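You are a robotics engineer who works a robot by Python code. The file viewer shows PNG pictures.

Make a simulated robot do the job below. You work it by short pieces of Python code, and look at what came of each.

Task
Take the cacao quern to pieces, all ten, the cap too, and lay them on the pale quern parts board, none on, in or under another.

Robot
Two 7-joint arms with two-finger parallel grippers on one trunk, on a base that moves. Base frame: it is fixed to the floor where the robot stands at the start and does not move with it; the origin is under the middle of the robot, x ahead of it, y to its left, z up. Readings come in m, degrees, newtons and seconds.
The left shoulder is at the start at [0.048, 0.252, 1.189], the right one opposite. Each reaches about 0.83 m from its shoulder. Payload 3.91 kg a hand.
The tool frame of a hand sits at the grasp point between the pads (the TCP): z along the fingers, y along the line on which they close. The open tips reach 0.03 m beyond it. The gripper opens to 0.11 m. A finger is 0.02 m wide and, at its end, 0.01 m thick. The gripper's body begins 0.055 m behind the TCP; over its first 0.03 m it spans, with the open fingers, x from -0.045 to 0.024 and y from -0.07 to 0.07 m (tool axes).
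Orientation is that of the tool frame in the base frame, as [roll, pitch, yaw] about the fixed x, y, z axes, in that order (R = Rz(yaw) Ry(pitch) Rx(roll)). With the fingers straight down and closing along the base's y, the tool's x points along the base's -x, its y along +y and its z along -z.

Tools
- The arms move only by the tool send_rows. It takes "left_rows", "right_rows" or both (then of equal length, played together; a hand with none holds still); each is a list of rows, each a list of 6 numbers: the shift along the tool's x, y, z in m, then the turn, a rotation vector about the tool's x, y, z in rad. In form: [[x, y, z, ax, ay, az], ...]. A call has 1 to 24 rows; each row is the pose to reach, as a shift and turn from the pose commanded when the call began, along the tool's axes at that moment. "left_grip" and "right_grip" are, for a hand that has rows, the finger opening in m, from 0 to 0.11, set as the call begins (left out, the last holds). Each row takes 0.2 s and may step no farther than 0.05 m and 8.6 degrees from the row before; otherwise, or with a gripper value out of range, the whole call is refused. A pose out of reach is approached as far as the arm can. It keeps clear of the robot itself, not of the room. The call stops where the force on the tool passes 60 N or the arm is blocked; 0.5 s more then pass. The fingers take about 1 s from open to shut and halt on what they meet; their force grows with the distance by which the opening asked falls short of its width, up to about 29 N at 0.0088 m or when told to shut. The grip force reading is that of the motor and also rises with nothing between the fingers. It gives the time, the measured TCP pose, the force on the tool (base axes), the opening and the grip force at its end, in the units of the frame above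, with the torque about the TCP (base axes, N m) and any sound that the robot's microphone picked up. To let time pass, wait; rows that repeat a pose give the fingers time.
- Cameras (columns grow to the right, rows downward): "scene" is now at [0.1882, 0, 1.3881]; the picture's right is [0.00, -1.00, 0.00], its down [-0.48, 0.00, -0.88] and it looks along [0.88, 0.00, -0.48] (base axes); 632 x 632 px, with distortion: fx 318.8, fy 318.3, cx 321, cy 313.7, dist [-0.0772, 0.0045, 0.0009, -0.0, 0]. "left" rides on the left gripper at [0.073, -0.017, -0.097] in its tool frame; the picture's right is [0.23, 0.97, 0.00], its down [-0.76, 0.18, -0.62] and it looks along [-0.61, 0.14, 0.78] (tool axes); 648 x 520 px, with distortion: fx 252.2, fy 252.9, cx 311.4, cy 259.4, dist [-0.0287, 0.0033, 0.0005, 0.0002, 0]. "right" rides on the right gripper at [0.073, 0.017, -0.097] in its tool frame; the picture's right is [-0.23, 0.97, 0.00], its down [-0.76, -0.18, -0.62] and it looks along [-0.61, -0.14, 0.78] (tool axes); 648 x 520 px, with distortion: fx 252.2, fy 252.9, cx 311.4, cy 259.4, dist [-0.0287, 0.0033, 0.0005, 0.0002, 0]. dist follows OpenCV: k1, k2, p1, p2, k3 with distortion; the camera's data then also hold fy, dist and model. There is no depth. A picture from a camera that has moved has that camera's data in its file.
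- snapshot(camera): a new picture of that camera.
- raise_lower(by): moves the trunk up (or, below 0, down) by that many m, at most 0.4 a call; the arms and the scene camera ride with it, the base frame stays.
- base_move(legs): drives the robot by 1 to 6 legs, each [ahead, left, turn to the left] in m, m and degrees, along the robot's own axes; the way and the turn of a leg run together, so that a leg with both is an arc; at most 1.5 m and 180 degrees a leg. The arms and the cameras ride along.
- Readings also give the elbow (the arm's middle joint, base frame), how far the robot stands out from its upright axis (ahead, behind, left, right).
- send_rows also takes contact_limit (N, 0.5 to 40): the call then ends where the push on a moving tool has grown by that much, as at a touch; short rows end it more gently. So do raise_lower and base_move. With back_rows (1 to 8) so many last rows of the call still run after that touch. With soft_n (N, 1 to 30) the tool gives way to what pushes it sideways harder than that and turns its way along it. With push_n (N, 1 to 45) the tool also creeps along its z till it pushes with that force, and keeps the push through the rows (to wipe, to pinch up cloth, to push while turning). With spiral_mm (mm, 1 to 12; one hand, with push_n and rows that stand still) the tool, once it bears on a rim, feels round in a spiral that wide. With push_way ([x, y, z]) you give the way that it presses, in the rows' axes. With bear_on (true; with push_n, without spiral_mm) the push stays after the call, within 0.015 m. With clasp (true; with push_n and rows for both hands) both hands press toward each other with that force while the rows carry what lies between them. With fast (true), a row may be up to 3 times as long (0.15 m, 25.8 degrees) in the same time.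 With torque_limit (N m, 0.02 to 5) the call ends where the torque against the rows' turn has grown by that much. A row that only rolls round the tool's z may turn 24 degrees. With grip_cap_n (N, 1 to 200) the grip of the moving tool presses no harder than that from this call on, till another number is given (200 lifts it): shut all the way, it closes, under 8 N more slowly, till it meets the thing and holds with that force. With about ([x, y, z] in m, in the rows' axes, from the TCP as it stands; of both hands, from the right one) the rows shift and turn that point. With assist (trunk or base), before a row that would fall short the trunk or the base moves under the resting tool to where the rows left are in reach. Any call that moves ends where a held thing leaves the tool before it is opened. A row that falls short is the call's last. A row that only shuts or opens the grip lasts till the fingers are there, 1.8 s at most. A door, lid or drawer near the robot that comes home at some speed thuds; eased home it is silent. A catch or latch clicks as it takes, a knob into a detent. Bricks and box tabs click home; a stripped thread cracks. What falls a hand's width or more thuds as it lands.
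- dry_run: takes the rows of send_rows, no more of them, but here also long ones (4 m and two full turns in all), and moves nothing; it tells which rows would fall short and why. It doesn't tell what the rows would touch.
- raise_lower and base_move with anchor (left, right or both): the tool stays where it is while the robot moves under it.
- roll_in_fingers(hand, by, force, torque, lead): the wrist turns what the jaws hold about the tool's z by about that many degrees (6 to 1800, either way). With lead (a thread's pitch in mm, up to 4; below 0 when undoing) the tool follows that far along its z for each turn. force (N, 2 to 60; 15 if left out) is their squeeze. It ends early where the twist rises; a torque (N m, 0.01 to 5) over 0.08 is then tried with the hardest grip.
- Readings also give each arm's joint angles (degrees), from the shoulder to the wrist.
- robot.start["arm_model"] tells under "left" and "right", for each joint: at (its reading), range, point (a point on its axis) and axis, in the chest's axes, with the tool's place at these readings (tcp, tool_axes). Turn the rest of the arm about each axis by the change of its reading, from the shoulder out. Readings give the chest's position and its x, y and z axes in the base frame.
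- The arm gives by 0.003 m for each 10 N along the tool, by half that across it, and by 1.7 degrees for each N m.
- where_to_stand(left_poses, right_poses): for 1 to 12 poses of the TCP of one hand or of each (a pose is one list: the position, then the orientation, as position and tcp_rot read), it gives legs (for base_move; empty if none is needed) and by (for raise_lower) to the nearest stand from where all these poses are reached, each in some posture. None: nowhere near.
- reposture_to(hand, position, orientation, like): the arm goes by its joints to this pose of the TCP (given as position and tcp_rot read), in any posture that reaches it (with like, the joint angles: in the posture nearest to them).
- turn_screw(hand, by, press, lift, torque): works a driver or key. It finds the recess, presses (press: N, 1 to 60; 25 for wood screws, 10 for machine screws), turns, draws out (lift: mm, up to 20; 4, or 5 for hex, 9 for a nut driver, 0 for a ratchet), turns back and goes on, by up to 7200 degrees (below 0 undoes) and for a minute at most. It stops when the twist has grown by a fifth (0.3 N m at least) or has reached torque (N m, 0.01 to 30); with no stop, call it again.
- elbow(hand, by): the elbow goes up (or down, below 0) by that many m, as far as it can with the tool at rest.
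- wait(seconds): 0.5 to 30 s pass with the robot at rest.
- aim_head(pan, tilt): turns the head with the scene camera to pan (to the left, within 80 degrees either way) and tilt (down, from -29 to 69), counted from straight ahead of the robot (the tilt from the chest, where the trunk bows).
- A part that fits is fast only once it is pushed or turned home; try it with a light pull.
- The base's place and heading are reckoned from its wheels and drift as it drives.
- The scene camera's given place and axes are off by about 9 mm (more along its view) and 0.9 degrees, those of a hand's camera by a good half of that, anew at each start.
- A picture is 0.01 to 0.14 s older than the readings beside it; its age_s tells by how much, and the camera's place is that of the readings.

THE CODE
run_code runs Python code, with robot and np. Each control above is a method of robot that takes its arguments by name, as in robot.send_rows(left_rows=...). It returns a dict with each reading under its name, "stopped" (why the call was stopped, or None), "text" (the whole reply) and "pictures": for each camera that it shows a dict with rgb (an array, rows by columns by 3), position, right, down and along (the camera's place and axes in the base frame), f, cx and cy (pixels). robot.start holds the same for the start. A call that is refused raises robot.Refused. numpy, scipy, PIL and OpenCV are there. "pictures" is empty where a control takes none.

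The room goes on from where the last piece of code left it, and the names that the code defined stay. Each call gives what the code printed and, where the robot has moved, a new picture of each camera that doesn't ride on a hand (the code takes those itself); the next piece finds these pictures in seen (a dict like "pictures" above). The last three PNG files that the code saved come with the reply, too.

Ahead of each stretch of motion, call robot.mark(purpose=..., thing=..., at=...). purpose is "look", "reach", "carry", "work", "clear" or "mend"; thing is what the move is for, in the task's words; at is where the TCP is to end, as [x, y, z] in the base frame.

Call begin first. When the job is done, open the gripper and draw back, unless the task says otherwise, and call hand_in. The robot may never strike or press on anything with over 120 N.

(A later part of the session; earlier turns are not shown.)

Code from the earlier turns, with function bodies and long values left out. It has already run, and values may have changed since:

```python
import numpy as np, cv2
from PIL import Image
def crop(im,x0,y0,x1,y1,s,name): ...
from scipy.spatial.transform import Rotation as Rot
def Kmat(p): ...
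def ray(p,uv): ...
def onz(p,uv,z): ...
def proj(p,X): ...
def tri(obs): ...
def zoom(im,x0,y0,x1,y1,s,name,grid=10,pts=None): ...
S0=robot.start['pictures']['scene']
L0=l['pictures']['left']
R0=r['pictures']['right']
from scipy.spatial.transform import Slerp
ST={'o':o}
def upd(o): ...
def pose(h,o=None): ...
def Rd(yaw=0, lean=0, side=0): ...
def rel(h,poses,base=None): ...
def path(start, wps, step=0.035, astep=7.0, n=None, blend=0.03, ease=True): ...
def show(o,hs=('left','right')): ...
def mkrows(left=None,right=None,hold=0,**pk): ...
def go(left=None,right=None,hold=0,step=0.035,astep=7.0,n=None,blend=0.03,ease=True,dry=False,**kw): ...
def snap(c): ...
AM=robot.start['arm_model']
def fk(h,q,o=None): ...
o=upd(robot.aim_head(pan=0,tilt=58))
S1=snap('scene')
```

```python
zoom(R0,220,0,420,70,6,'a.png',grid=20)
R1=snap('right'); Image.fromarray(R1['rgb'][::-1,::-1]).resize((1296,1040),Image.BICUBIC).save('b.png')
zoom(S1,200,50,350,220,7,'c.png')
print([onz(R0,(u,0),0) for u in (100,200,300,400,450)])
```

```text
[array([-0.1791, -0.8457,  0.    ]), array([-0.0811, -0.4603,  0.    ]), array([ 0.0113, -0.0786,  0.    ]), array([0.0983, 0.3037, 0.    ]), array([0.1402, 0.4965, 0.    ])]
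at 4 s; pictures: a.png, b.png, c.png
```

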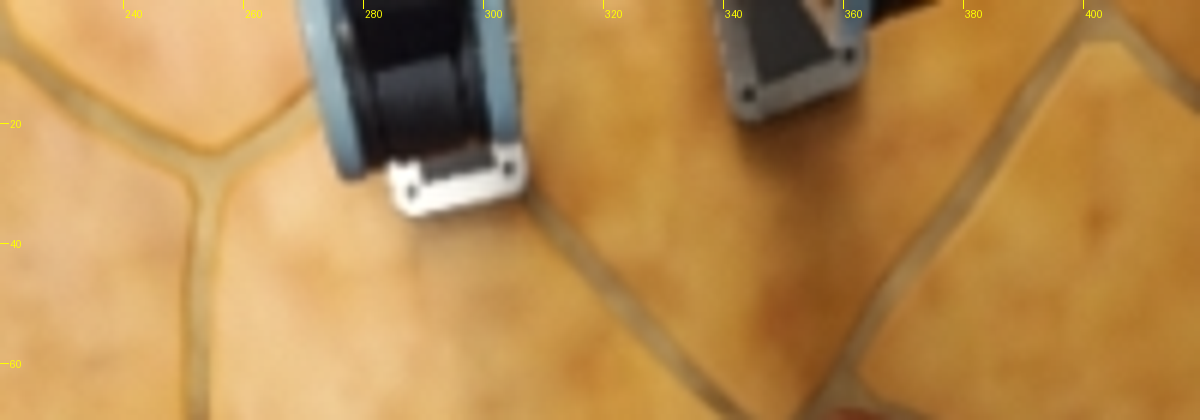

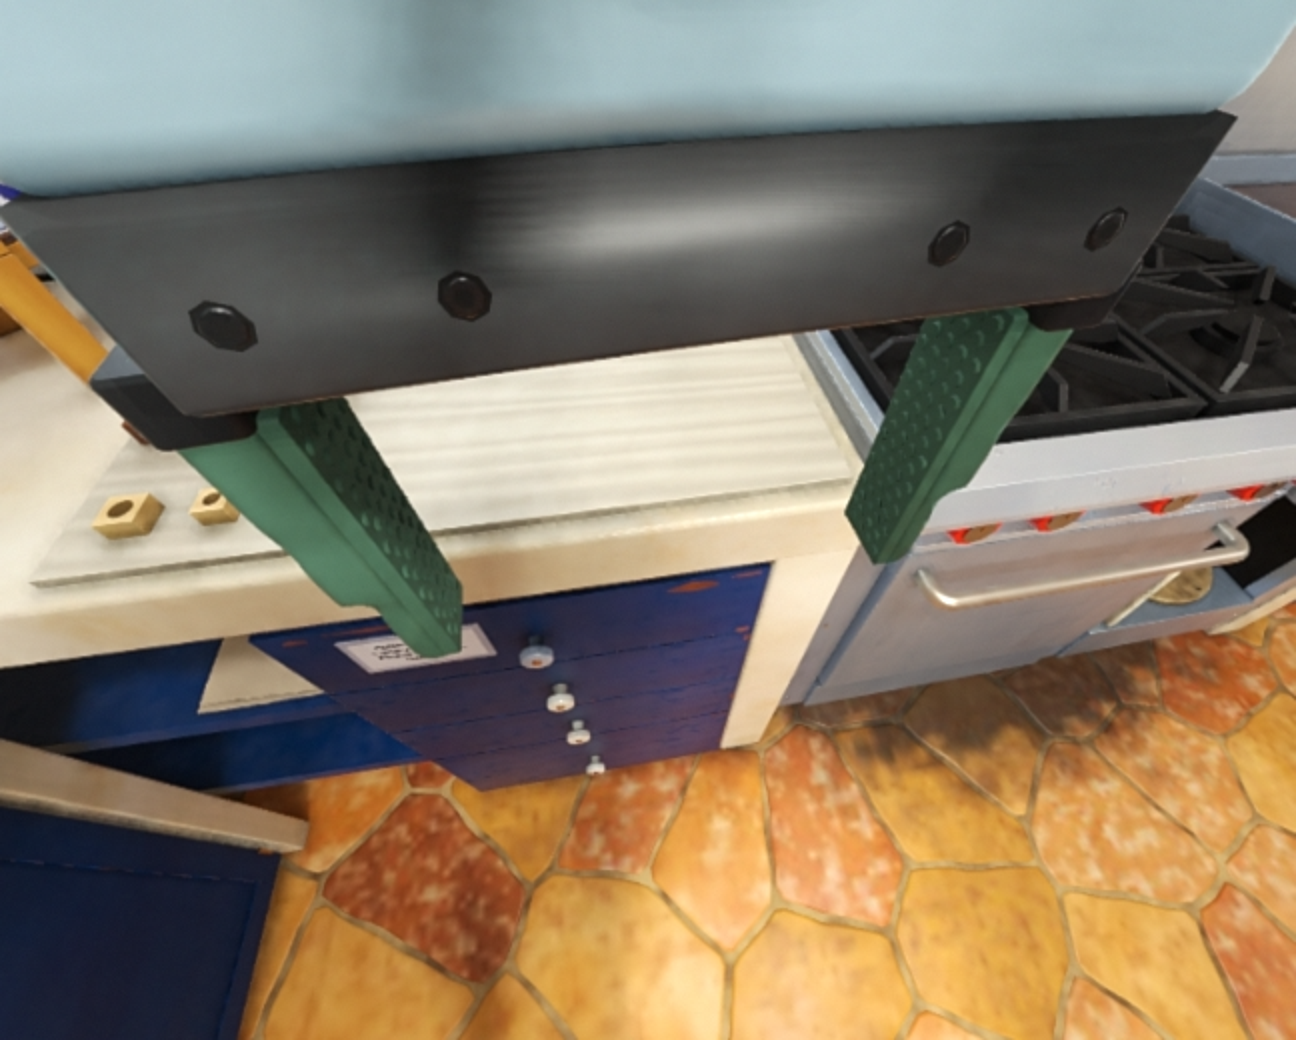

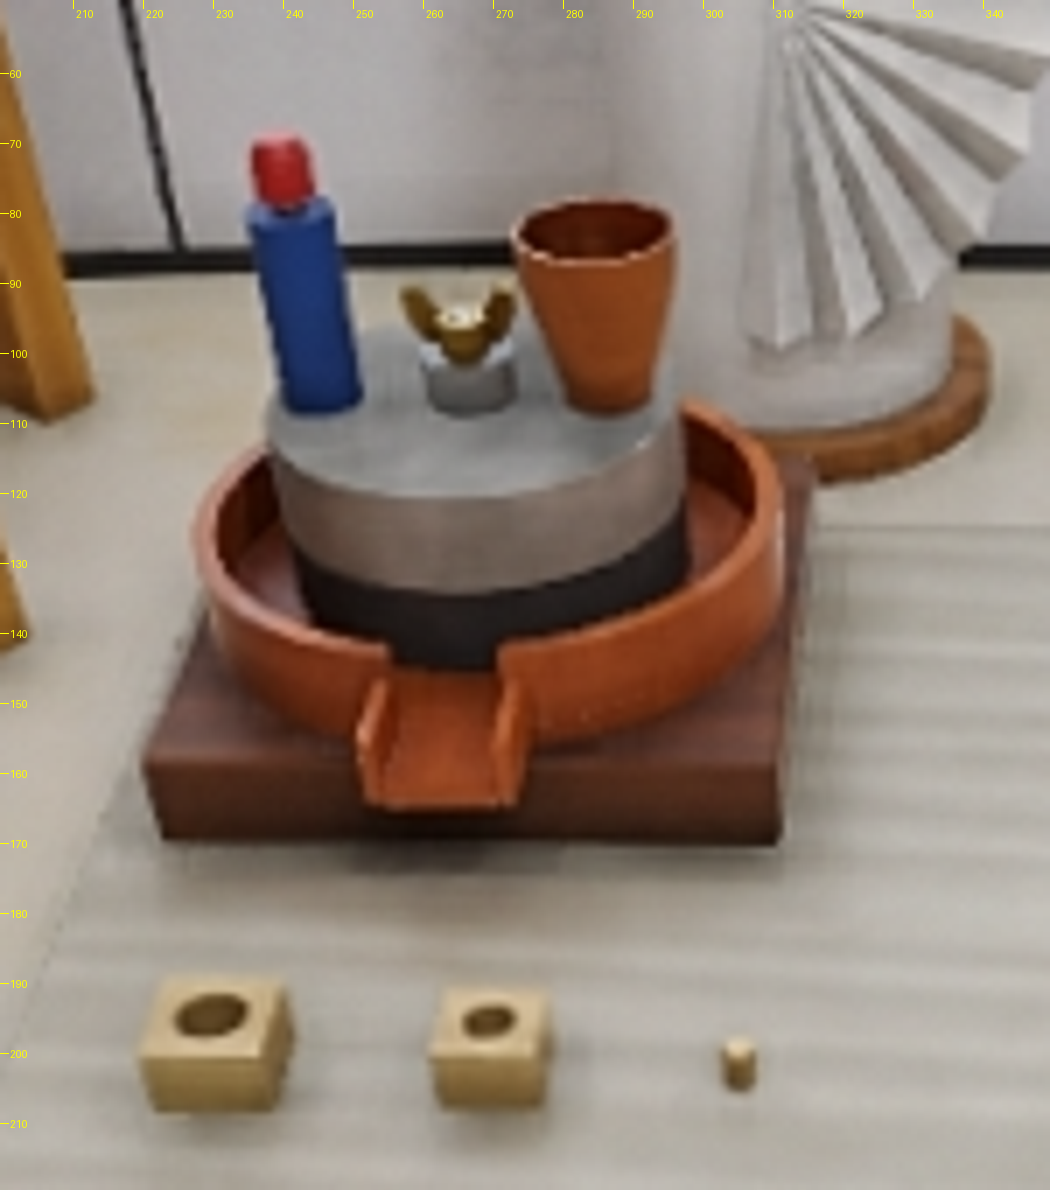

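```python
robot.mark(purpose="reach",thing="cacao quern",at=[0.71,0.225,1.227])
o=upd(robot.base_move(legs=[[0.34,0.0,0.0]])); print(o['text'])
S2=snap('scene'); print({k:v for k,v in S2.items() if k!='rgb'})
L2=snap('left'); R2=snap('right')
def flip(p,s=2): return Image.fromarray(p['rgb'][::-1,::-1]).resize((648*s,520*s),Image.BICUBIC)
flip(L2).save('a.png'); flip(R2).save('b.png')
```

```text
time_s: 10.8
left_position: [0.6782, 0.2262, 1.2261]
left_tcp_rot: [-179.9, 0.0, -179.7]
left_force: [-1.0, 0.4, 0.4]
left_moment: [0.0, -0.02, 0.0]
left_grip_width: 0.11
left_grasp_force: 0.1
left_joint angles: [-5.1, 135.6, 55.1, 115.1, 133.5, -87.8, 55.9]
left_elbow: [0.4862, 0.4678, 1.4084]
right_position: [0.6826, -0.2695, 1.1907]
right_tcp_rot: [-180.0, 0.0, -179.7]
right_force: [0.2, 0.3, -0.3]
right_moment: [-0.01, 0.0, 0.0]
right_grip_width: 0.1099
right_grasp_force: 0.0
right_joint angles: [136.8, 59.2, -83.0, 119.3, -63.5, 107.9, -114.9]
right_elbow: [0.5382, -0.5204, 1.2724]
trunk travel left (down, up): [-0.445, 0.069]
robot x, y, heading: [0.3127, 0.0062, 0.1]
stands out: [0.421, 0.28, 0.544, 0.591]
chest position: [0.3417, 0.0018, 1.1931]
chest axes: [[0.9312, 0.0037, -0.3646], [-0.004, 1.0, 0.0], [0.3646, 0.0014, 0.9312]]
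head pan, tilt: [0.0, 57.9]
stops so far: 1
stopped in leg 1: the robot was blocked (the scanner: something stands in the base's way); the commanded pose is now the measured one
{'position': array([0.4748, 0.0016, 1.3389]), 'right': array([ 0.004, -1.   ,  0.   ]), 'down': array([-0.8472, -0.0034, -0.5313]), 'along': array([ 0.5313,  0.0021, -0.8472]), 'f': 318.8, 'cx': 321.0, 'cy': 313.7, 'fy': 318.3, 'dist': array([-0.0772,  0.0045,  0.0009, -0.    ,  0.    ]), 'model': 'radial', 'age_s': 0.103}
at 11 s; pictures: scene, a.png, b.png
```

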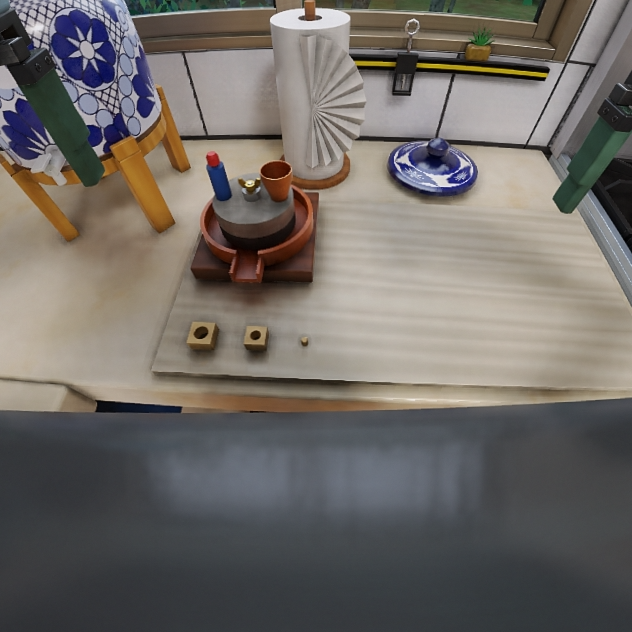

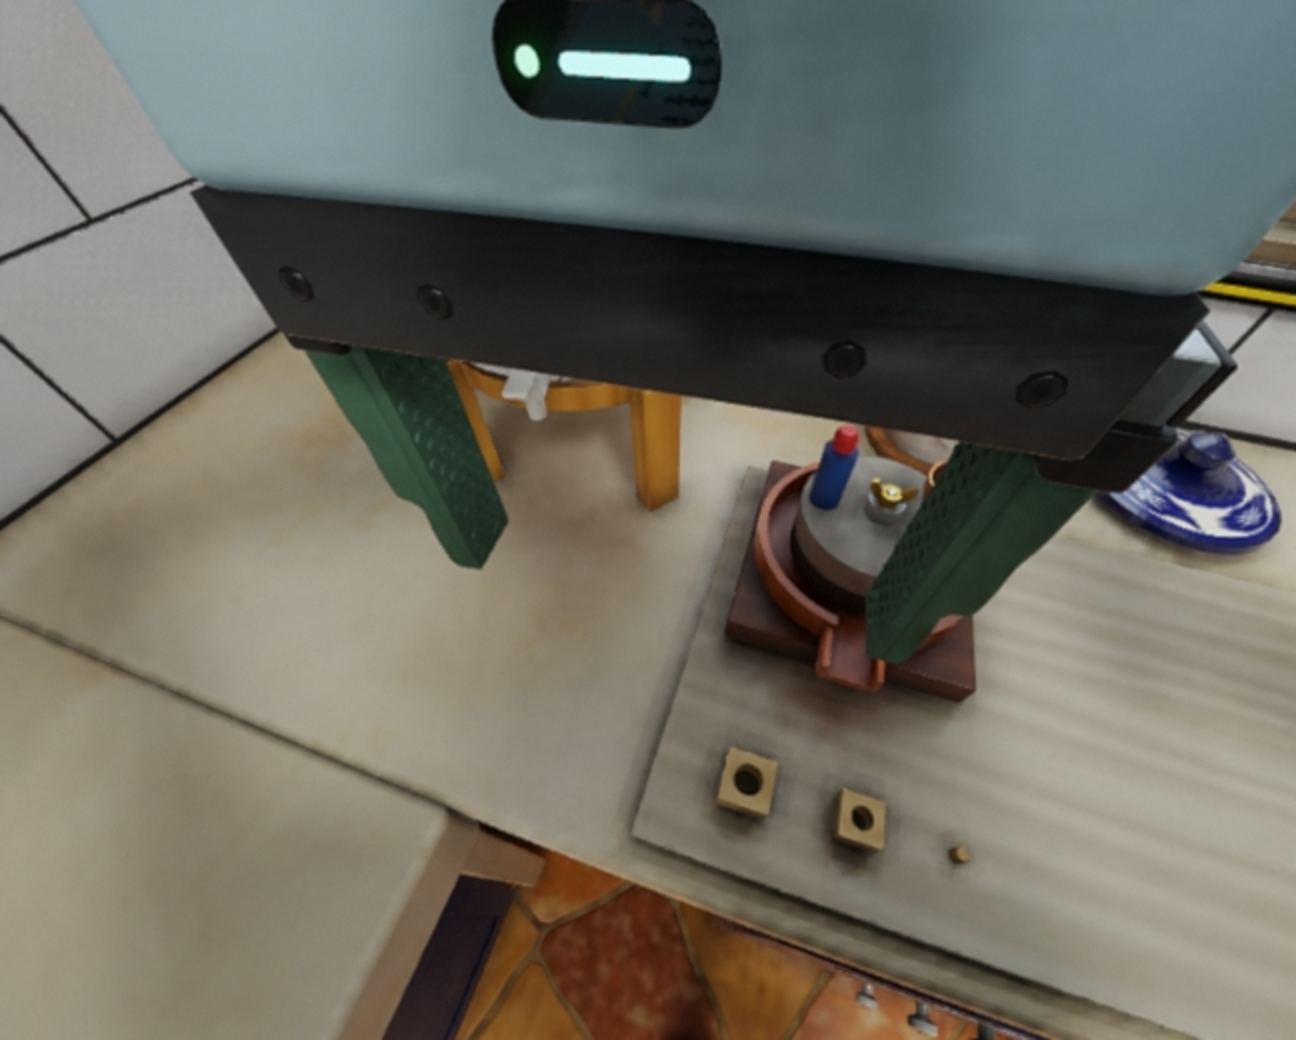

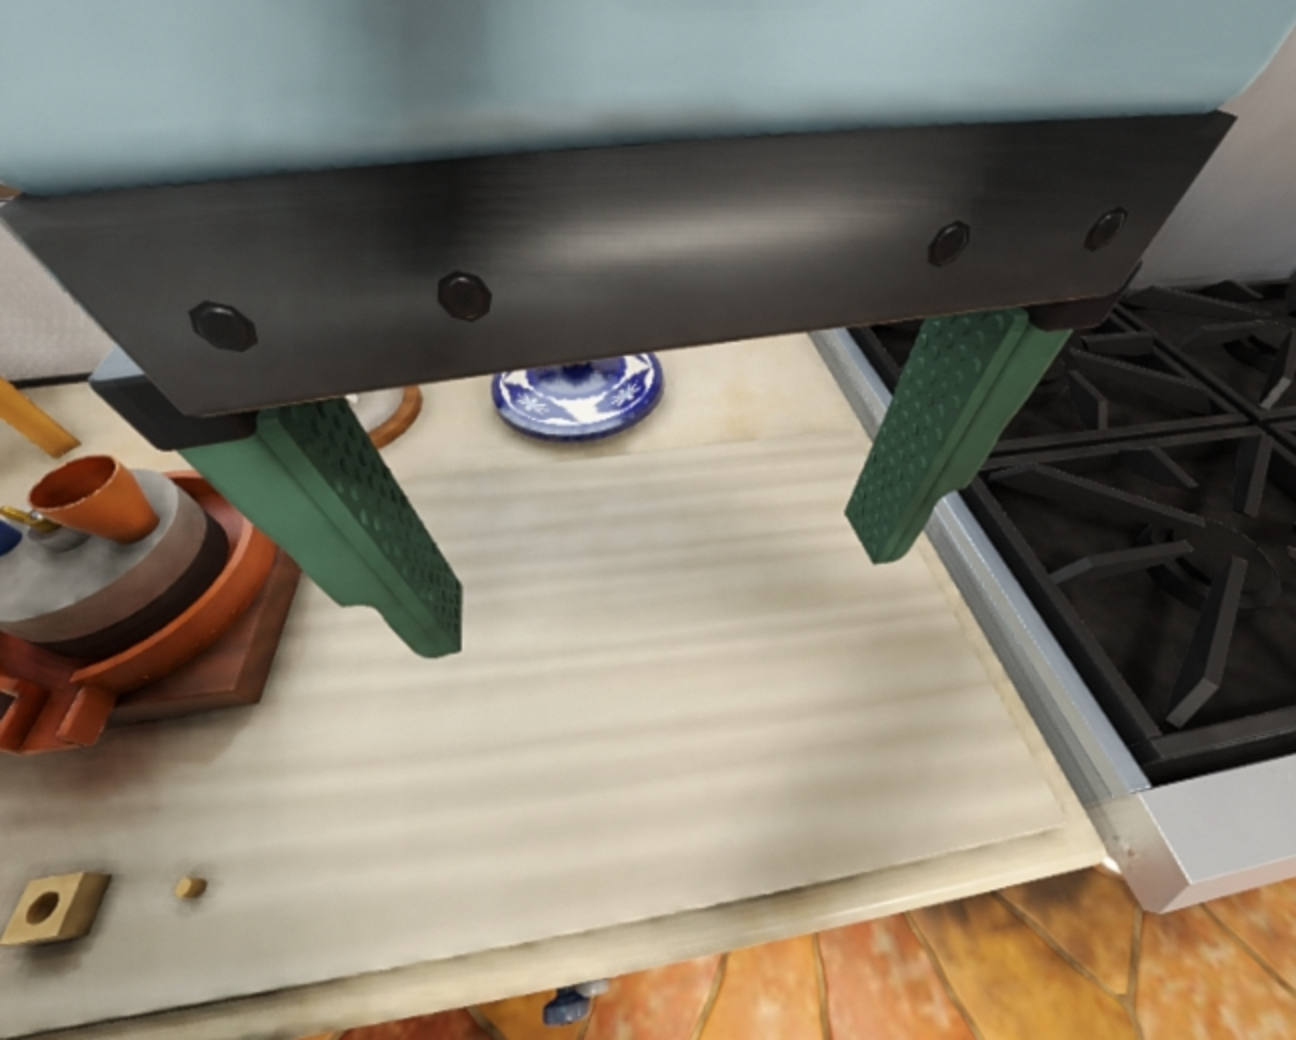

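```python
zoom(S2,185,140,325,295,7,'a.png')
zoom(L2,150,160,300,320,7,'b.png')
zoom(R2,490,130,648,305,6,'c.png')
```

```text
at 11 s; pictures: a.png, b.png, c.png
```

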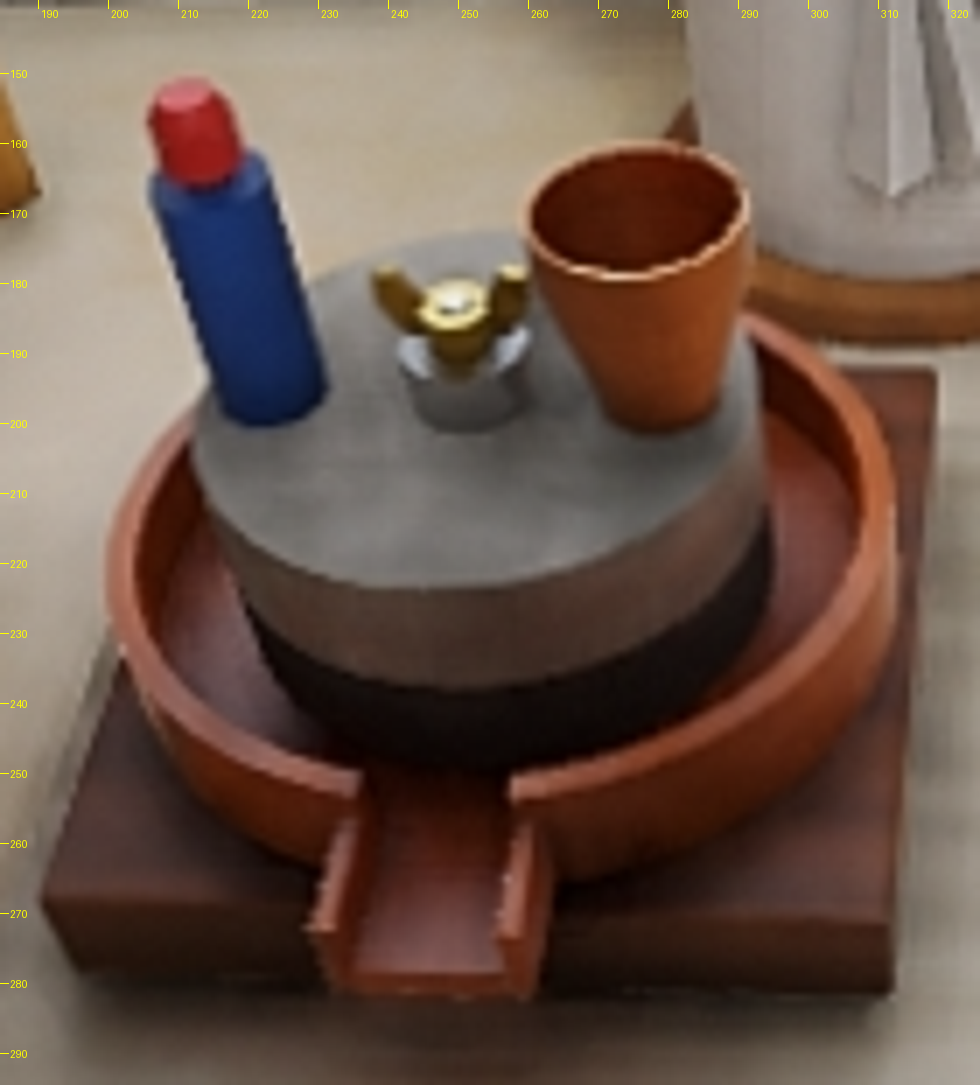

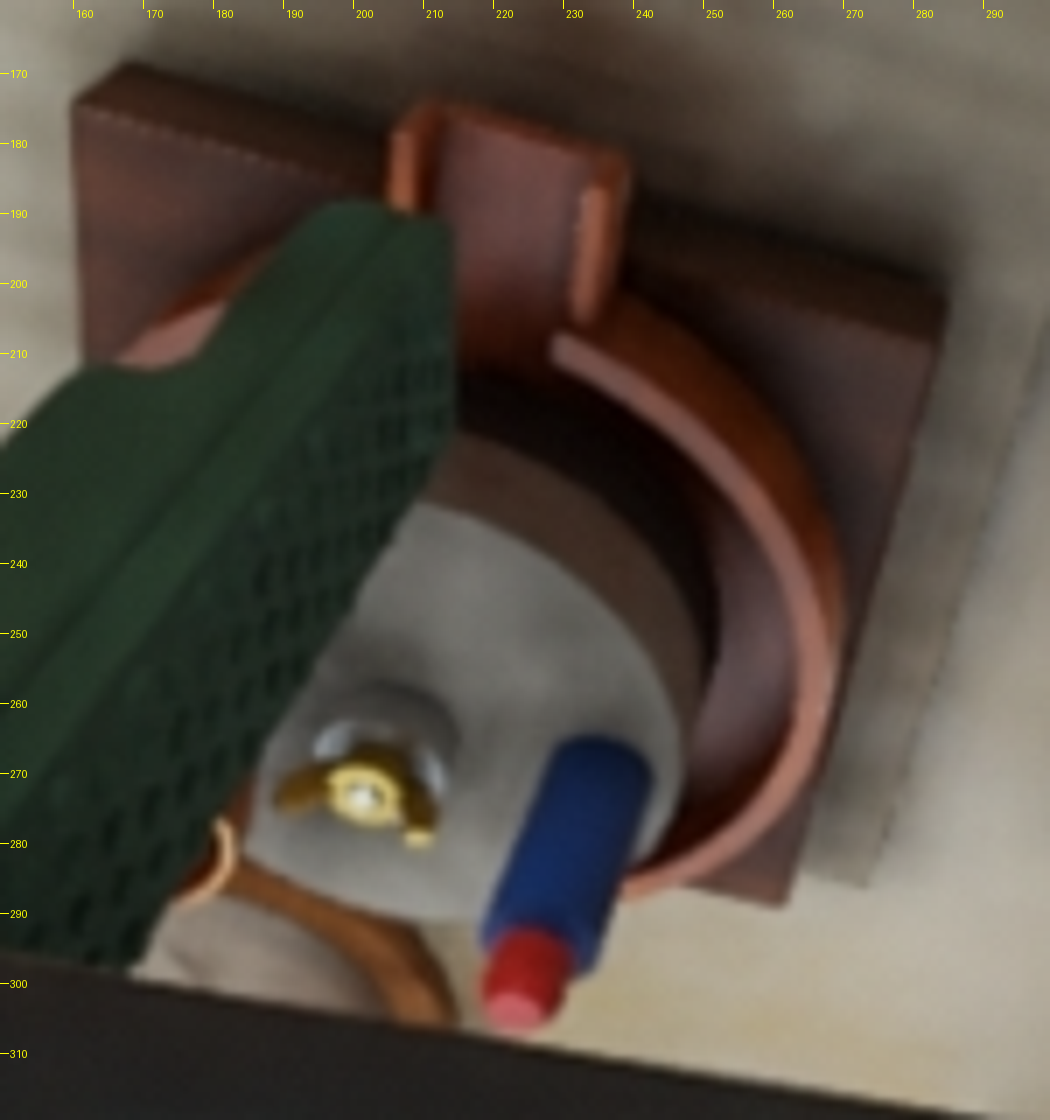

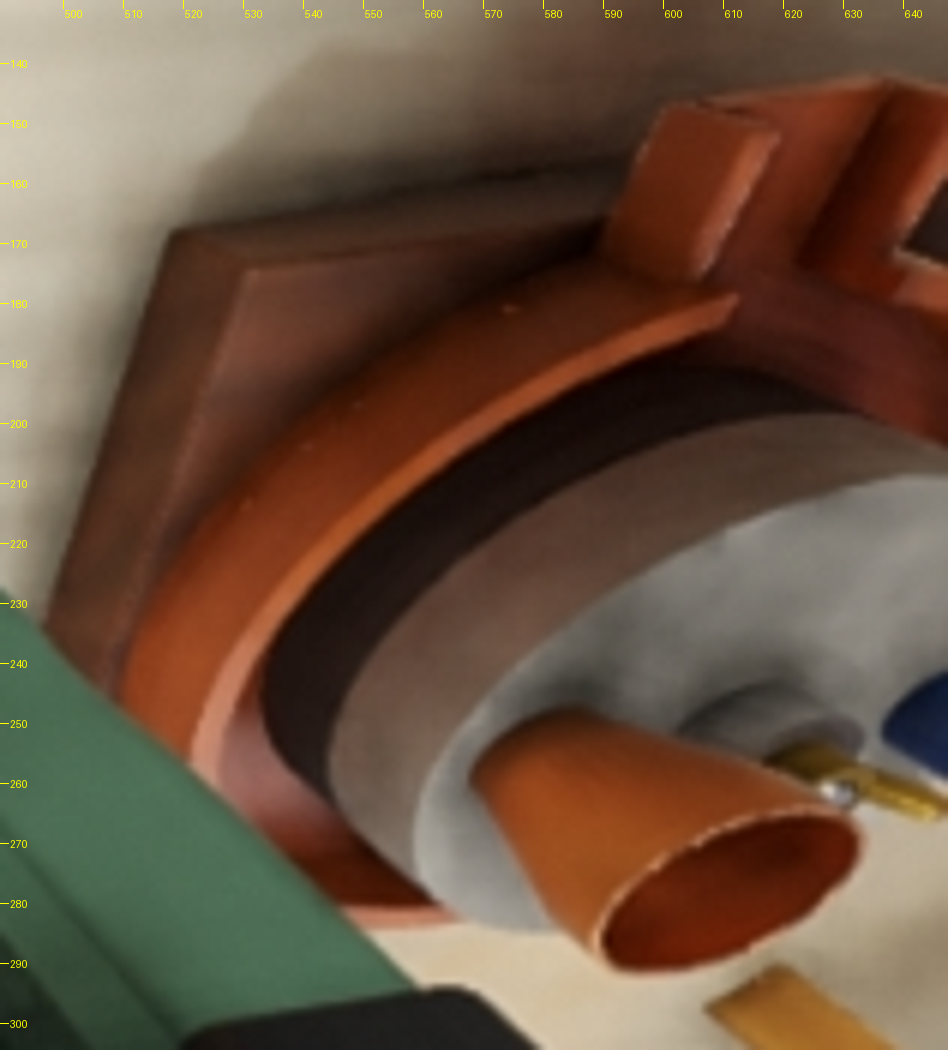

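```python
zoom(S2,140,310,330,385,6,'a.png')
zoom(L2,150,75,345,160,6,'b.png')
zoom(R2,540,0,648,100,8,'c.png')
print('cap top',tri([(S2,(211.0,153.3)),(L2,(223.0,303.7))]))
print('stud top',tri([(S2,(249.3,182.5)),(L2,(201.3,273.3)),(R2,(630.3,262))]))
print('stud top SL',tri([(S2,(249.3,182.5)),(L2,(201.3,273.3))]))
print('stud top LR',tri([(L2,(201.3,273.3)),(R2,(630.3,262))]))
print('FR top',tri([(S2,(311.7,271.3)),(L2,(159.8,174.3)),(R2,(530.5,174.5))]))
print('FR bot',tri([(S2,(312,281.3)),(L2,(168,168.5)),(R2,(518,168))]))
print('FL top',tri([(S2,(190.3,268)),(L2,(283,208.5))]))
print('hopper top',tri([(S2,(275.5,169.7)),(R2,(611,278))]))
```

```text
cap top (array([0.8832, 0.1534, 1.0981]), [0.0006, 0.0006])
stud top (array([0.8932, 0.1078, 1.0425]), [0.004, 0.0038, 0.003])
stud top SL (array([0.8817, 0.109 , 1.0509]), [0.0012, 0.0012])
stud top LR (array([0.8932, 0.1055, 1.0415]), [0.0025, 0.0025])
FR top (array([0.7939, 0.0159, 0.9486]), [0.004, 0.0036, 0.0017])
FR bot (array([0.7945, 0.0162, 0.9216]), [0.0044, 0.0038, 0.0018])
FL top (array([0.7988, 0.209 , 0.9576]), [0.0004, 0.0004])
hopper top (array([0.9001, 0.0704, 1.0604]), [0.0005, 0.0005])
at 11 s; pictures: a.png, b.png, c.png
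```

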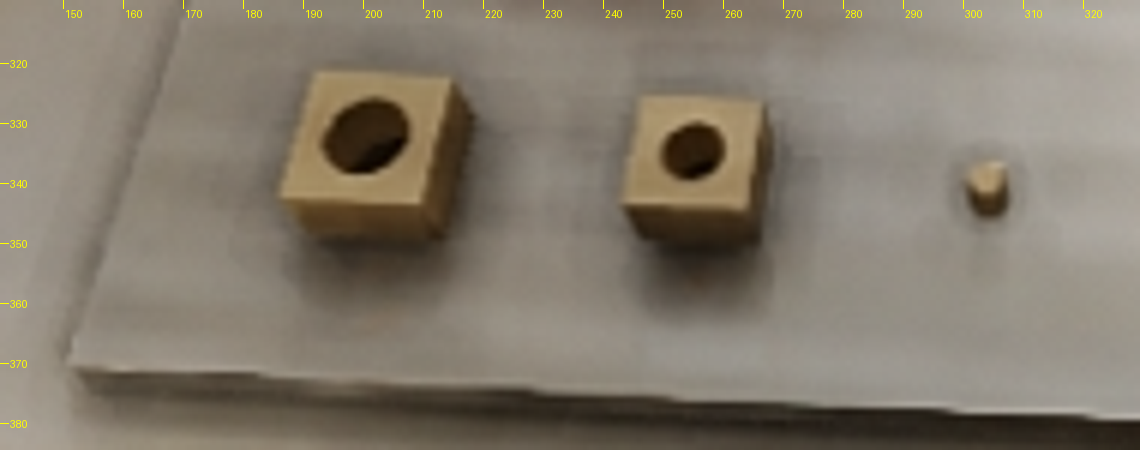

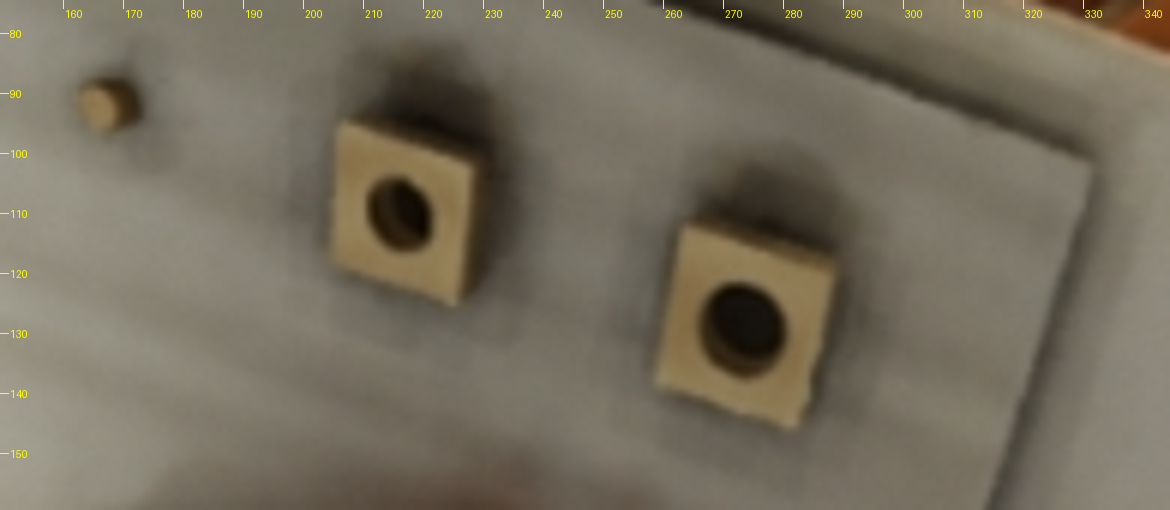

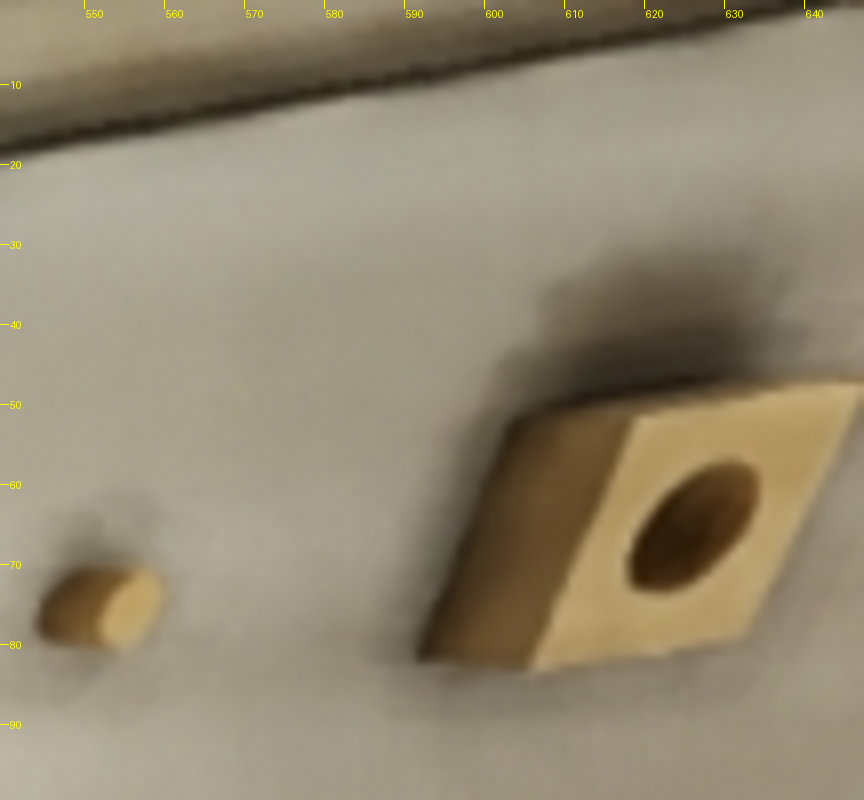

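```python
def toolpts(h,pts,o=None):
    p,r=pose(h,o); return p+r.apply(np.array(pts,float))
tips=[[sx*0.01,sy*(0.055+t),0.03] for sx in(-1,1) for sy in(-1,1) for t in (0,0.01)]
a=zoom(L2,170,170,240,240,8,None,pts=proj(L2,toolpts('left',tips))); b=zoom(L2,380,220,450,290,8,None,pts=proj(L2,toolpts('left',tips)))
c=zoom(R2,170,220,240,290,8,None,pts=proj(R2,toolpts('right',tips))); d=zoom(R2,400,170,470,240,8,None,pts=proj(R2,toolpts('right',tips)))
Image.fromarray(np.vstack([np.hstack([a,b]),np.hstack([c,d])])).save('a.png')
a=zoom(S2,50,130,120,200,8,None,pts=proj(S2,toolpts('left',tips))); b=zoom(S2,540,160,610,230,8,None,pts=proj(S2,toolpts('right',tips)))
Image.fromarray(np.hstack([a,b])).save('b.png')
for h,P in (('left',L2),('right',R2)):
    p,r=pose(h); print(r.inv().apply(P['position']-p),r.inv().apply(P['right']),r.inv().apply(P['down']),r.inv().apply(P['along']))
```

```text
[ 0.0733 -0.016  -0.0982] [ 0.2262  0.9741 -0.0005] [-0.7608  0.1764 -0.6245] [-0.6082  0.1417  0.7811]
[ 0.0735  0.0159 -0.0967] [-0.2281  0.9737  0.0001] [-0.7611 -0.1782 -0.6237] [-0.6072 -0.1423  0.7817]
at 11 s; pictures: a.png, b.png
```

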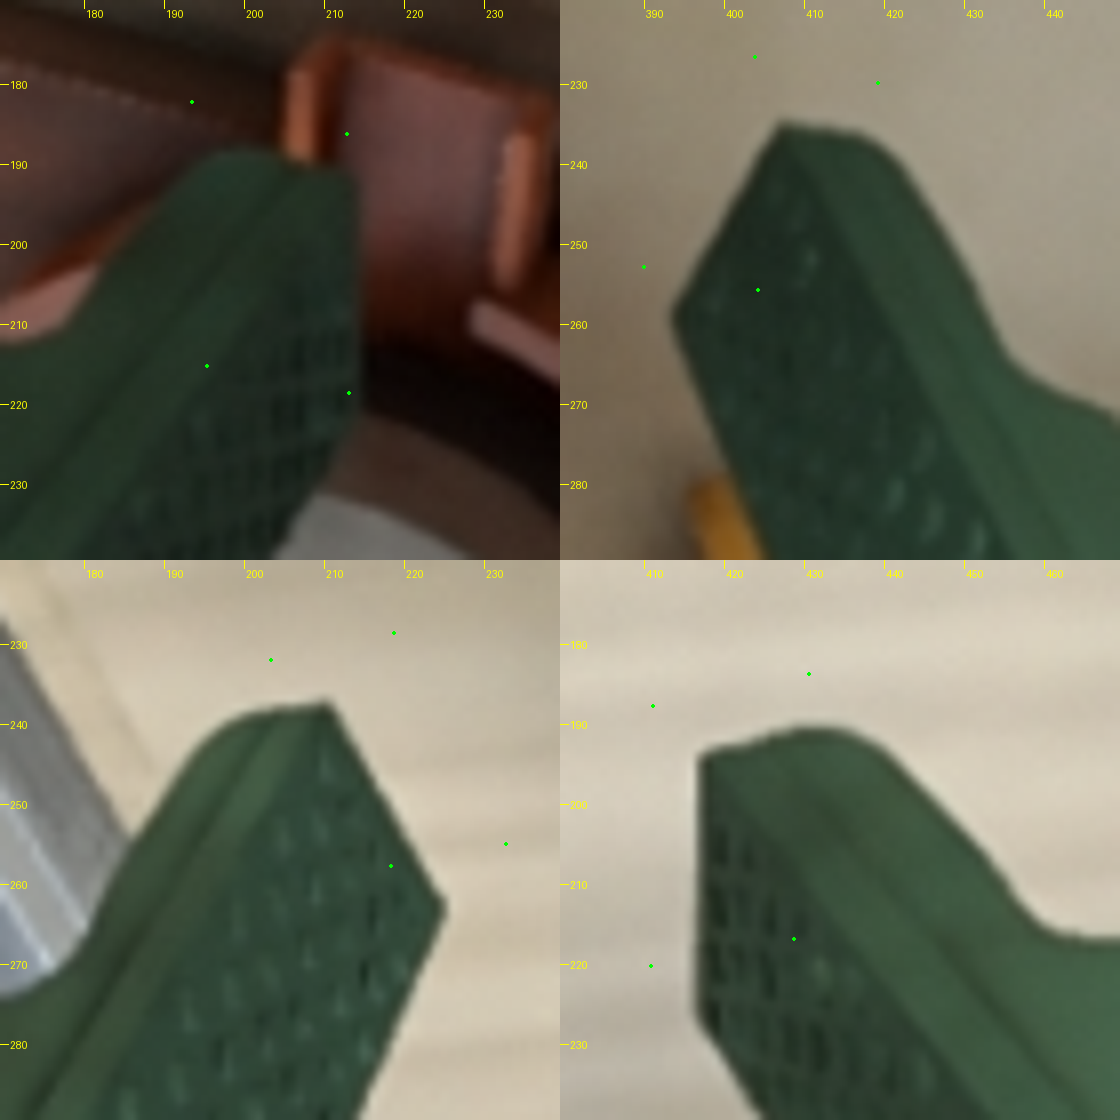

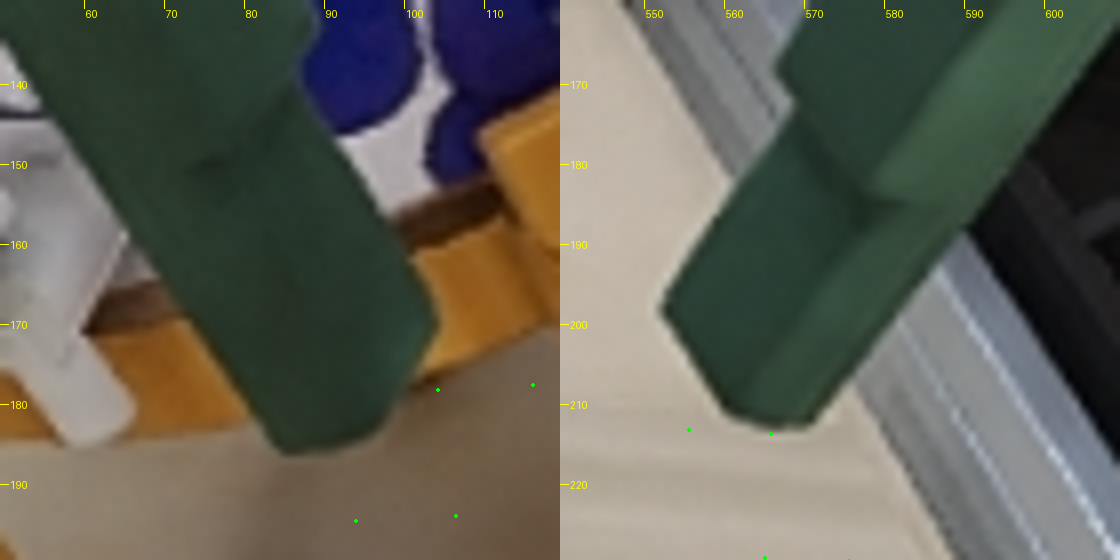

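```python
from scipy.optimize import least_squares
CAL={'scene':np.zeros(6),'left':np.zeros(6),'right':np.zeros(6)}
def cal(p,c,x=None,odo=None):
    x=CAL[c] if x is None else x
    B=np.stack([p['right'],p['down'],p['along']],1).astype(float)
    U,_,Vt=np.linalg.svd(B);B=U@Vt
    pos=np.array(p['position'])+B@x[:3]; B=B@Rot.from_rotvec(x[3:]).as_matrix()
    if odo is not None:
        Rz=Rot.from_euler('z',odo[2]).as_matrix(); pos=Rz@pos+np.array([odo[0],odo[1],0]); B=Rz@B
    q=dict(p);q.update(position=pos,right=B[:,0],down=B[:,1],along=B[:,2]);return q
NOM={}
for h,P,sg in (('left',L2,-1),('right',R2,1)):
    p,r=pose(h)
    NOM[h]=dict(P); NOM[h].update(position=np.array([0.0734,sg*0.0165,-0.0972]),right=r.inv().apply(P['right']),down=r.inv().apply(P['down']),along=r.inv().apply(P['along']))
V={'S0':(S0,'scene',0),'L0':(L0,'left',0),'R0':(R0,'right',0),'S1':(S1,'scene',0),'S2':(S2,'scene',1),'L2':(L2,'left',1),'R2':(R2,'right',1)}
OBS={
'big':dict(S0=(237.9,385.3),L0=(252.1,284.2),S1=(229.6,194.6),S2=(200.5,332),L2=(273.2,129.5)),
'small':dict(S0=(275.6,386.7),L0=(214.3,275.4),R0=(424.9,284.4),S1=(269.3,195.3),S2=(255,334.5),L2=(216.1,110),R2=(626.2,65.2)),
'peg':dict(S0=(309.7,390.5),R0=(394.5,285),S1=(305.2,199.3),S2=(304,339),L2=(165.7,92.3),R2=(556.2,75.5)),
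'bcorner':dict(S0=(198.7,410.3),L0=(290,266.5),S2=(151,370.5),L2=(331.3,101.7)),
'FRtop':dict(S0=(315.6,351.5),S1=(311,158.7),S2=(311.7,271.3),L2=(159.8,174.3),R2=(530.5,174.5),R0=(393,320)),
'FRbot':dict(S0=(315.3,360.7),R0=(391.5,312.5),L0=(181.3,297),S1=(311,170),S2=(312,281.3),L2=(168,168.5),R2=(518,168)),
'FLtop':dict(S0=(232.3,349.5),S1=(219.7,158.5),S2=(190.3,268),L2=(283,208.5)),
'FLbot':dict(S0=(233.7,359),S1=(222.7,169.5),S2=(196,278),L2=(285,202)),
'stud':dict(S0=(277,298),S1=(265.3,94.7),S2=(249.3,182.5),L2=(201.3,273.3),R2=(630.3,262)),
'cap':dict(S0=(256.5,279.6),S2=(211.0,153.3),L2=(223.0,303.7)),
'hop':dict(S0=(293.7,289.3),S1=(284.3,82.5),S2=(275.5,169.7),R2=(611,278)),
's1':dict(S2=(243,343.5),L2=(228.5,102),R2=(647.5,47.3)),
's2':dict(S2=(264.3,344.3),L2=(206,94.3),R2=(618.7,51.7)),
's3':dict(S2=(266.7,326.3),L2=(204.7,118.3),R2=(605.7,83.5)),
's4':dict(S2=(246,325.3),L2=(225.7,125.3),R2=(632.7,79.3)),
}
FO=[('left',1,-1,(213.3,191.5)),('left',-1,-1,(214.2,223)),('left',1,1,(407,234.5)),('left',-1,1,(393.3,259)),
    ('right',1,-1,(210.5,237)),('right',-1,-1,(225.3,263)),('right',1,1,(416.7,194)),('right',-1,1,(416.3,226.7))]
SF=[(S2,pose('left'),1,-1,(84.5,186)),(S2,pose('right'),1,1,(570.5,212.5))]
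PTS={}
def BA(verbose=True):
    names=list(OBS); vn=list(V)
    X0=np.concatenate([tri([(V[v][0],uv) for v,uv in OBS[n].items()])[0] for n in names])
    nv=len(vn)
    def unpack(x):
        c={'scene':x[:6],'left':x[6:12],'right':x[12:18]};return c,x[18:21],x[21:24],x[24:24+6*nv].reshape(-1,6),x[24+6*nv:].reshape(-1,3)
    def res(x):
        c,odo,f,dv,X=unpack(x);r=[]
        r+=list(c['scene']/np.array([.005,.005,.007,.009,.009,.009]))
        for h in('left','right'): r+=list(c[h]/np.array([.003,.003,.004,.005,.005,.005]))
        r+=list(odo/np.array([.006,.006,.008])); r+=list((f-np.array([.0095,.055,.027]))/np.array([.001,.001,.004]))
        r+=list((dv/np.array([.0008]*3+[.0012]*3)).ravel())
        cams={v:cal(V[v][0],V[v][1],c[V[v][1]]+dv[i],odo if V[v][2]==0 else None) for i,v in enumerate(vn)}
        for i,n in enumerate(names):
            for v,uv in OBS[n].items(): r+=list((proj(cams[v],X[i])[0]-uv)/0.5)
        for h,sx,sy,uv in FO: r+=list((proj(cal(NOM[h],h,c[h]),f*[sx,sy,1])[0]-uv)/1.0)
        for P,(p,rr),sx,sy,uv in SF: r+=list((proj(cal(P,'scene',c['scene']),p+rr.apply(f*[sx,sy,1]))[0]-uv)/2.0)
        return np.array(r)
    s=least_squares(res,np.r_[np.zeros(21),.0095,.055,.027,np.zeros(6*nv),X0],x_scale=0.001,loss='soft_l1',max_nfev=30)
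    c,odo,f,dv,X=unpack(s.x)
    for k in c: CAL[k]=c[k].copy()
    for n,x in zip(names,X): PTS[n]=x
    if verbose:
        print('rms',np.sqrt(np.mean(s.fun**2)),'max',np.abs(s.fun).max());print(c,odo,f)
        for n in names: print(n,PTS[n])
import time;t=time.time();BA();print(time.time()-t)
```

```text
rms 0.44073603980318626 max 2.2660545931823144
{'scene': array([ 0.0038,  0.0063, -0.0005, -0.0012,  0.0016,  0.0204]), 'left': array([-0.0013,  0.0007, -0.0029,  0.0045,  0.0045, -0.0098]), 'right': array([ 0.0005, -0.0014,  0.0052,  0.0085, -0.0006,  0.0011])} [0.0001 0.0015 0.0001] [0.0096 0.0556 0.0254]
big [0.6909 0.1726 0.9373]
small [0.6856 0.0929 0.9363]
peg [0.6813 0.0232 0.928 ]
bcorner [0.6405 0.2442 0.9161]
FRtop [0.7921 0.0118 0.9466]
FRbot [0.7924 0.0123 0.9198]
FLtop [0.8028 0.2078 0.9486]
FLbot [0.8049 0.2089 0.9198]
stud [0.8944 0.1043 1.038 ]
cap [0.8978 0.1505 1.0866]
hop [0.8923 0.0614 1.0603]
s1 [0.6724 0.1087 0.9352]
s2 [0.6702 0.0788 0.9354]
s3 [0.6996 0.0774 0.9359]
s4 [0.7016 0.1069 0.9363]
12.14213252067566
at 11 s; pictures: none, as the robot has not moved
```

```python
def circ(c,r,z,n=48): 
    a=np.linspace(0,2*np.pi,n,endpoint=False); return np.stack([c[0]+r*np.cos(a),c[1]+r*np.sin(a),np.full(n,z)],1)
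def fitcirc(obs,x0,fix={}):
    keys=[k for k in range(4) if k not in fix]
    def full(x):
        v=np.array(x0,float); v[keys]=x
        for k in fix: v[k]=fix[k]
        return v
    def res(x):
        v=full(x);r=[]
        for P,uvs in obs:
            for uv in uvs:
                X=onz(P,uv,v[2]); r.append((np.hypot(X[0]-v[0],X[1]-v[1])-v[3])*1000)
        return r
    s=least_squares(res,np.array(x0,float)[keys],x_scale=0.001); return full(s.x),round(float(np.sqrt(np.mean(s.fun**2))),2)
cS2,cL2,cR2=cal(S2,'scene'),cal(L2,'left'),cal(R2,'right')
f7=lambda x0,y0,s,l:[(x0+u/s-0.5,y0+v/s-0.5) for u,v in l]
fs=lambda l:f7(185,140,7,l); fl=lambda l:f7(150,160,7,l); fr=lambda l:f7(490,130,6,l)
print('runner top',fitcirc([(cS2,fs([(192,450),(235,535),(330,578),(450,589),(560,572),(690,500),(758,410),(450,233),(340,265)])),(cL2,fl([(420,502),(530,540),(640,630),(683,740),(430,915),(260,865)])),(cR2,fr([(930,476),(750,520),(600,590),(470,715),(413,840),(460,912)]))],[.894,.104,1.01,.064]))
print('runner bot',fitcirc([(cS2,fs([(260,622),(350,672),(460,689),(600,660),(700,600),(755,530)])),(cL2,fl([(460,428),(560,470),(650,550),(700,660)])),(cR2,fr([(810,412),(700,428),(560,485),(420,590),(340,700),(330,780)]))],[.894,.104,.98,.064]))
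print('bed bot',fitcirc([(cS2,fs([(400,765),(480,773),(330,745),(280,695),(740,640)])),(cL2,fl([(470,368),(560,395)])),(cR2,fr([(700,365),(780,380),(265,700),(290,765)]))],[.894,.104,.955,.064],fix={0:.8944,1:.1043}))
print('pan top outer',fitcirc([(cS2,fs([(108,570),(130,680),(220,755),(340,793),(540,797),(690,750),(830,650),(893,530),(860,395),(770,322),(160,440)])),(cL2,fl([(570,333),(700,420),(800,540),(832,680),(790,815),(640,897)])),(cR2,fr([(720,295),(560,355),(380,490),(240,630),(192,750)]))],[.894,.104,.975,.09]))
print('pan top inner',fitcirc([(cS2,fs([(134,570),(160,670),(240,735),(340,770),(540,773),(690,725),(810,630),(862,520),(830,400),(770,345)])),(cL2,fl([(560,360),(690,450),(770,560),(798,680),(760,795),(640,875)])),(cR2,fr([(720,322),(570,385),(400,500),(260,650),(218,750)]))],[.894,.104,.975,.09]))
print('hop top',fitcirc([(cS2,fs([(524,220),(560,268),(630,280),(710,255),(749,205),(720,155),(660,143),(570,165)])),(cR2,fr([(860,850),(820,812),(720,830),(620,880),(597,935),(650,970),(760,945),(840,895)])),(cL2,fl([(235,850),(222,822),(210,895)]))],[.892,.061,1.06,.022]))
print('washer top',fitcirc([(cS2,fs([(399,355),(415,375),(500,376),(531,345),(520,325)])),(cL2,fl([(314,745),(340,722),(420,738),(446,775)]))],[.894,.104,1.02,.014],fix={0:.8944,1:.1043}))
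for n,uv in dict(sleeve_front=(262,426),washer_front=(462,432),hop_front=(650,435)).items(): print(n,onz(cS2,fs([uv])[0],1.007))
```

```text
runner top (array([0.8971, 0.1051, 1.0104, 0.0648]), 1.08)
runner bot (array([0.8971, 0.105 , 0.9802, 0.0637]), 0.86)
bed bot (array([0.8944, 0.1043, 0.9566, 0.0637]), 1.39)
pan top outer (array([0.8971, 0.1049, 0.9769, 0.0953]), 0.95)
pan top inner (array([0.8957, 0.1043, 0.9782, 0.0878]), 0.62)
hop top (array([0.894 , 0.0613, 1.0595, 0.0239]), 1.13)
washer top (array([0.8944, 0.1043, 1.0266, 0.0142]), 0.7)
sleeve_front [0.894  0.1545 1.007 ]
washer_front [0.8895 0.1075 1.007 ]
hop_front [0.8866 0.0643 1.007 ]
at 11 s; pictures: none, as the robot has not moved
```

```python
for n,uv in dict(leg=(163,231),leg2=(72,239),towel=(318,189),lid=(435,196)).items(): print(n,onz(cS2,uv,0.91))
for n,uv in dict(back=(322,208),backR=(560,212),frontR=(631,389),front=(400,383),left=(184,270)).items(): print(n,onz(cS2,uv,0.917))
print('baseBR',onz(cS2,(317.8,192),0.947))
robot.mark(purpose="reach",thing="cap",at=[0.898,0.1505,1.10])
go(left=[([0.86,0.165,1.18],Rd(0)),([0.896,0.1505,1.135],Rd(0))],left_grip=0.045)
L3=snap('left'); flip(L3).save('a.png')
zoom(L3,240,130,400,310,6,'b.png',pts=proj(cal(L3,'left'),[PTS['cap'],PTS['stud']]))
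```

```text
leg [0.9329 0.304  0.91  ]
leg2 [0.9224 0.493  0.91  ]
towel [ 1.0487 -0.0001  0.91  ]
lid [ 1.0228 -0.2454  0.91  ]
back [ 0.9784 -0.0075  0.917 ]
backR [ 0.9693 -0.4978  0.917 ]
frontR [ 0.5943 -0.4481  0.917 ]
front [ 0.6169 -0.1087  0.917 ]
left [0.8257 0.2345 0.917 ]
baseBR [0.9891 0.0002 0.947 ]
t 12.8 stopped: None
  left [0.8194, 0.1823, 1.1933] [-179.8, 0.1, -179.7] F [-0.4, 0.0, 0.3] M [-0.01, 0.0, 0.01] w 0.0452 gf 0.1 q [-48.4, 146.7, 93.6, 87.4, 106.9, -105.2, 56.9] el [0.6321, 0.4114, 1.2953]
  >> left hand out of reach, approached as far as the arm can: row 6 (row 6: joint 2 at its end (1 is at the shoulder); short by 0.029 m and 0.0 degrees)
  >> left joints allow a turn about the tool's z of: [230.0, -110.0]
  >> stops so far: 1
at 13 s; pictures: scene, a.png, b.png
```

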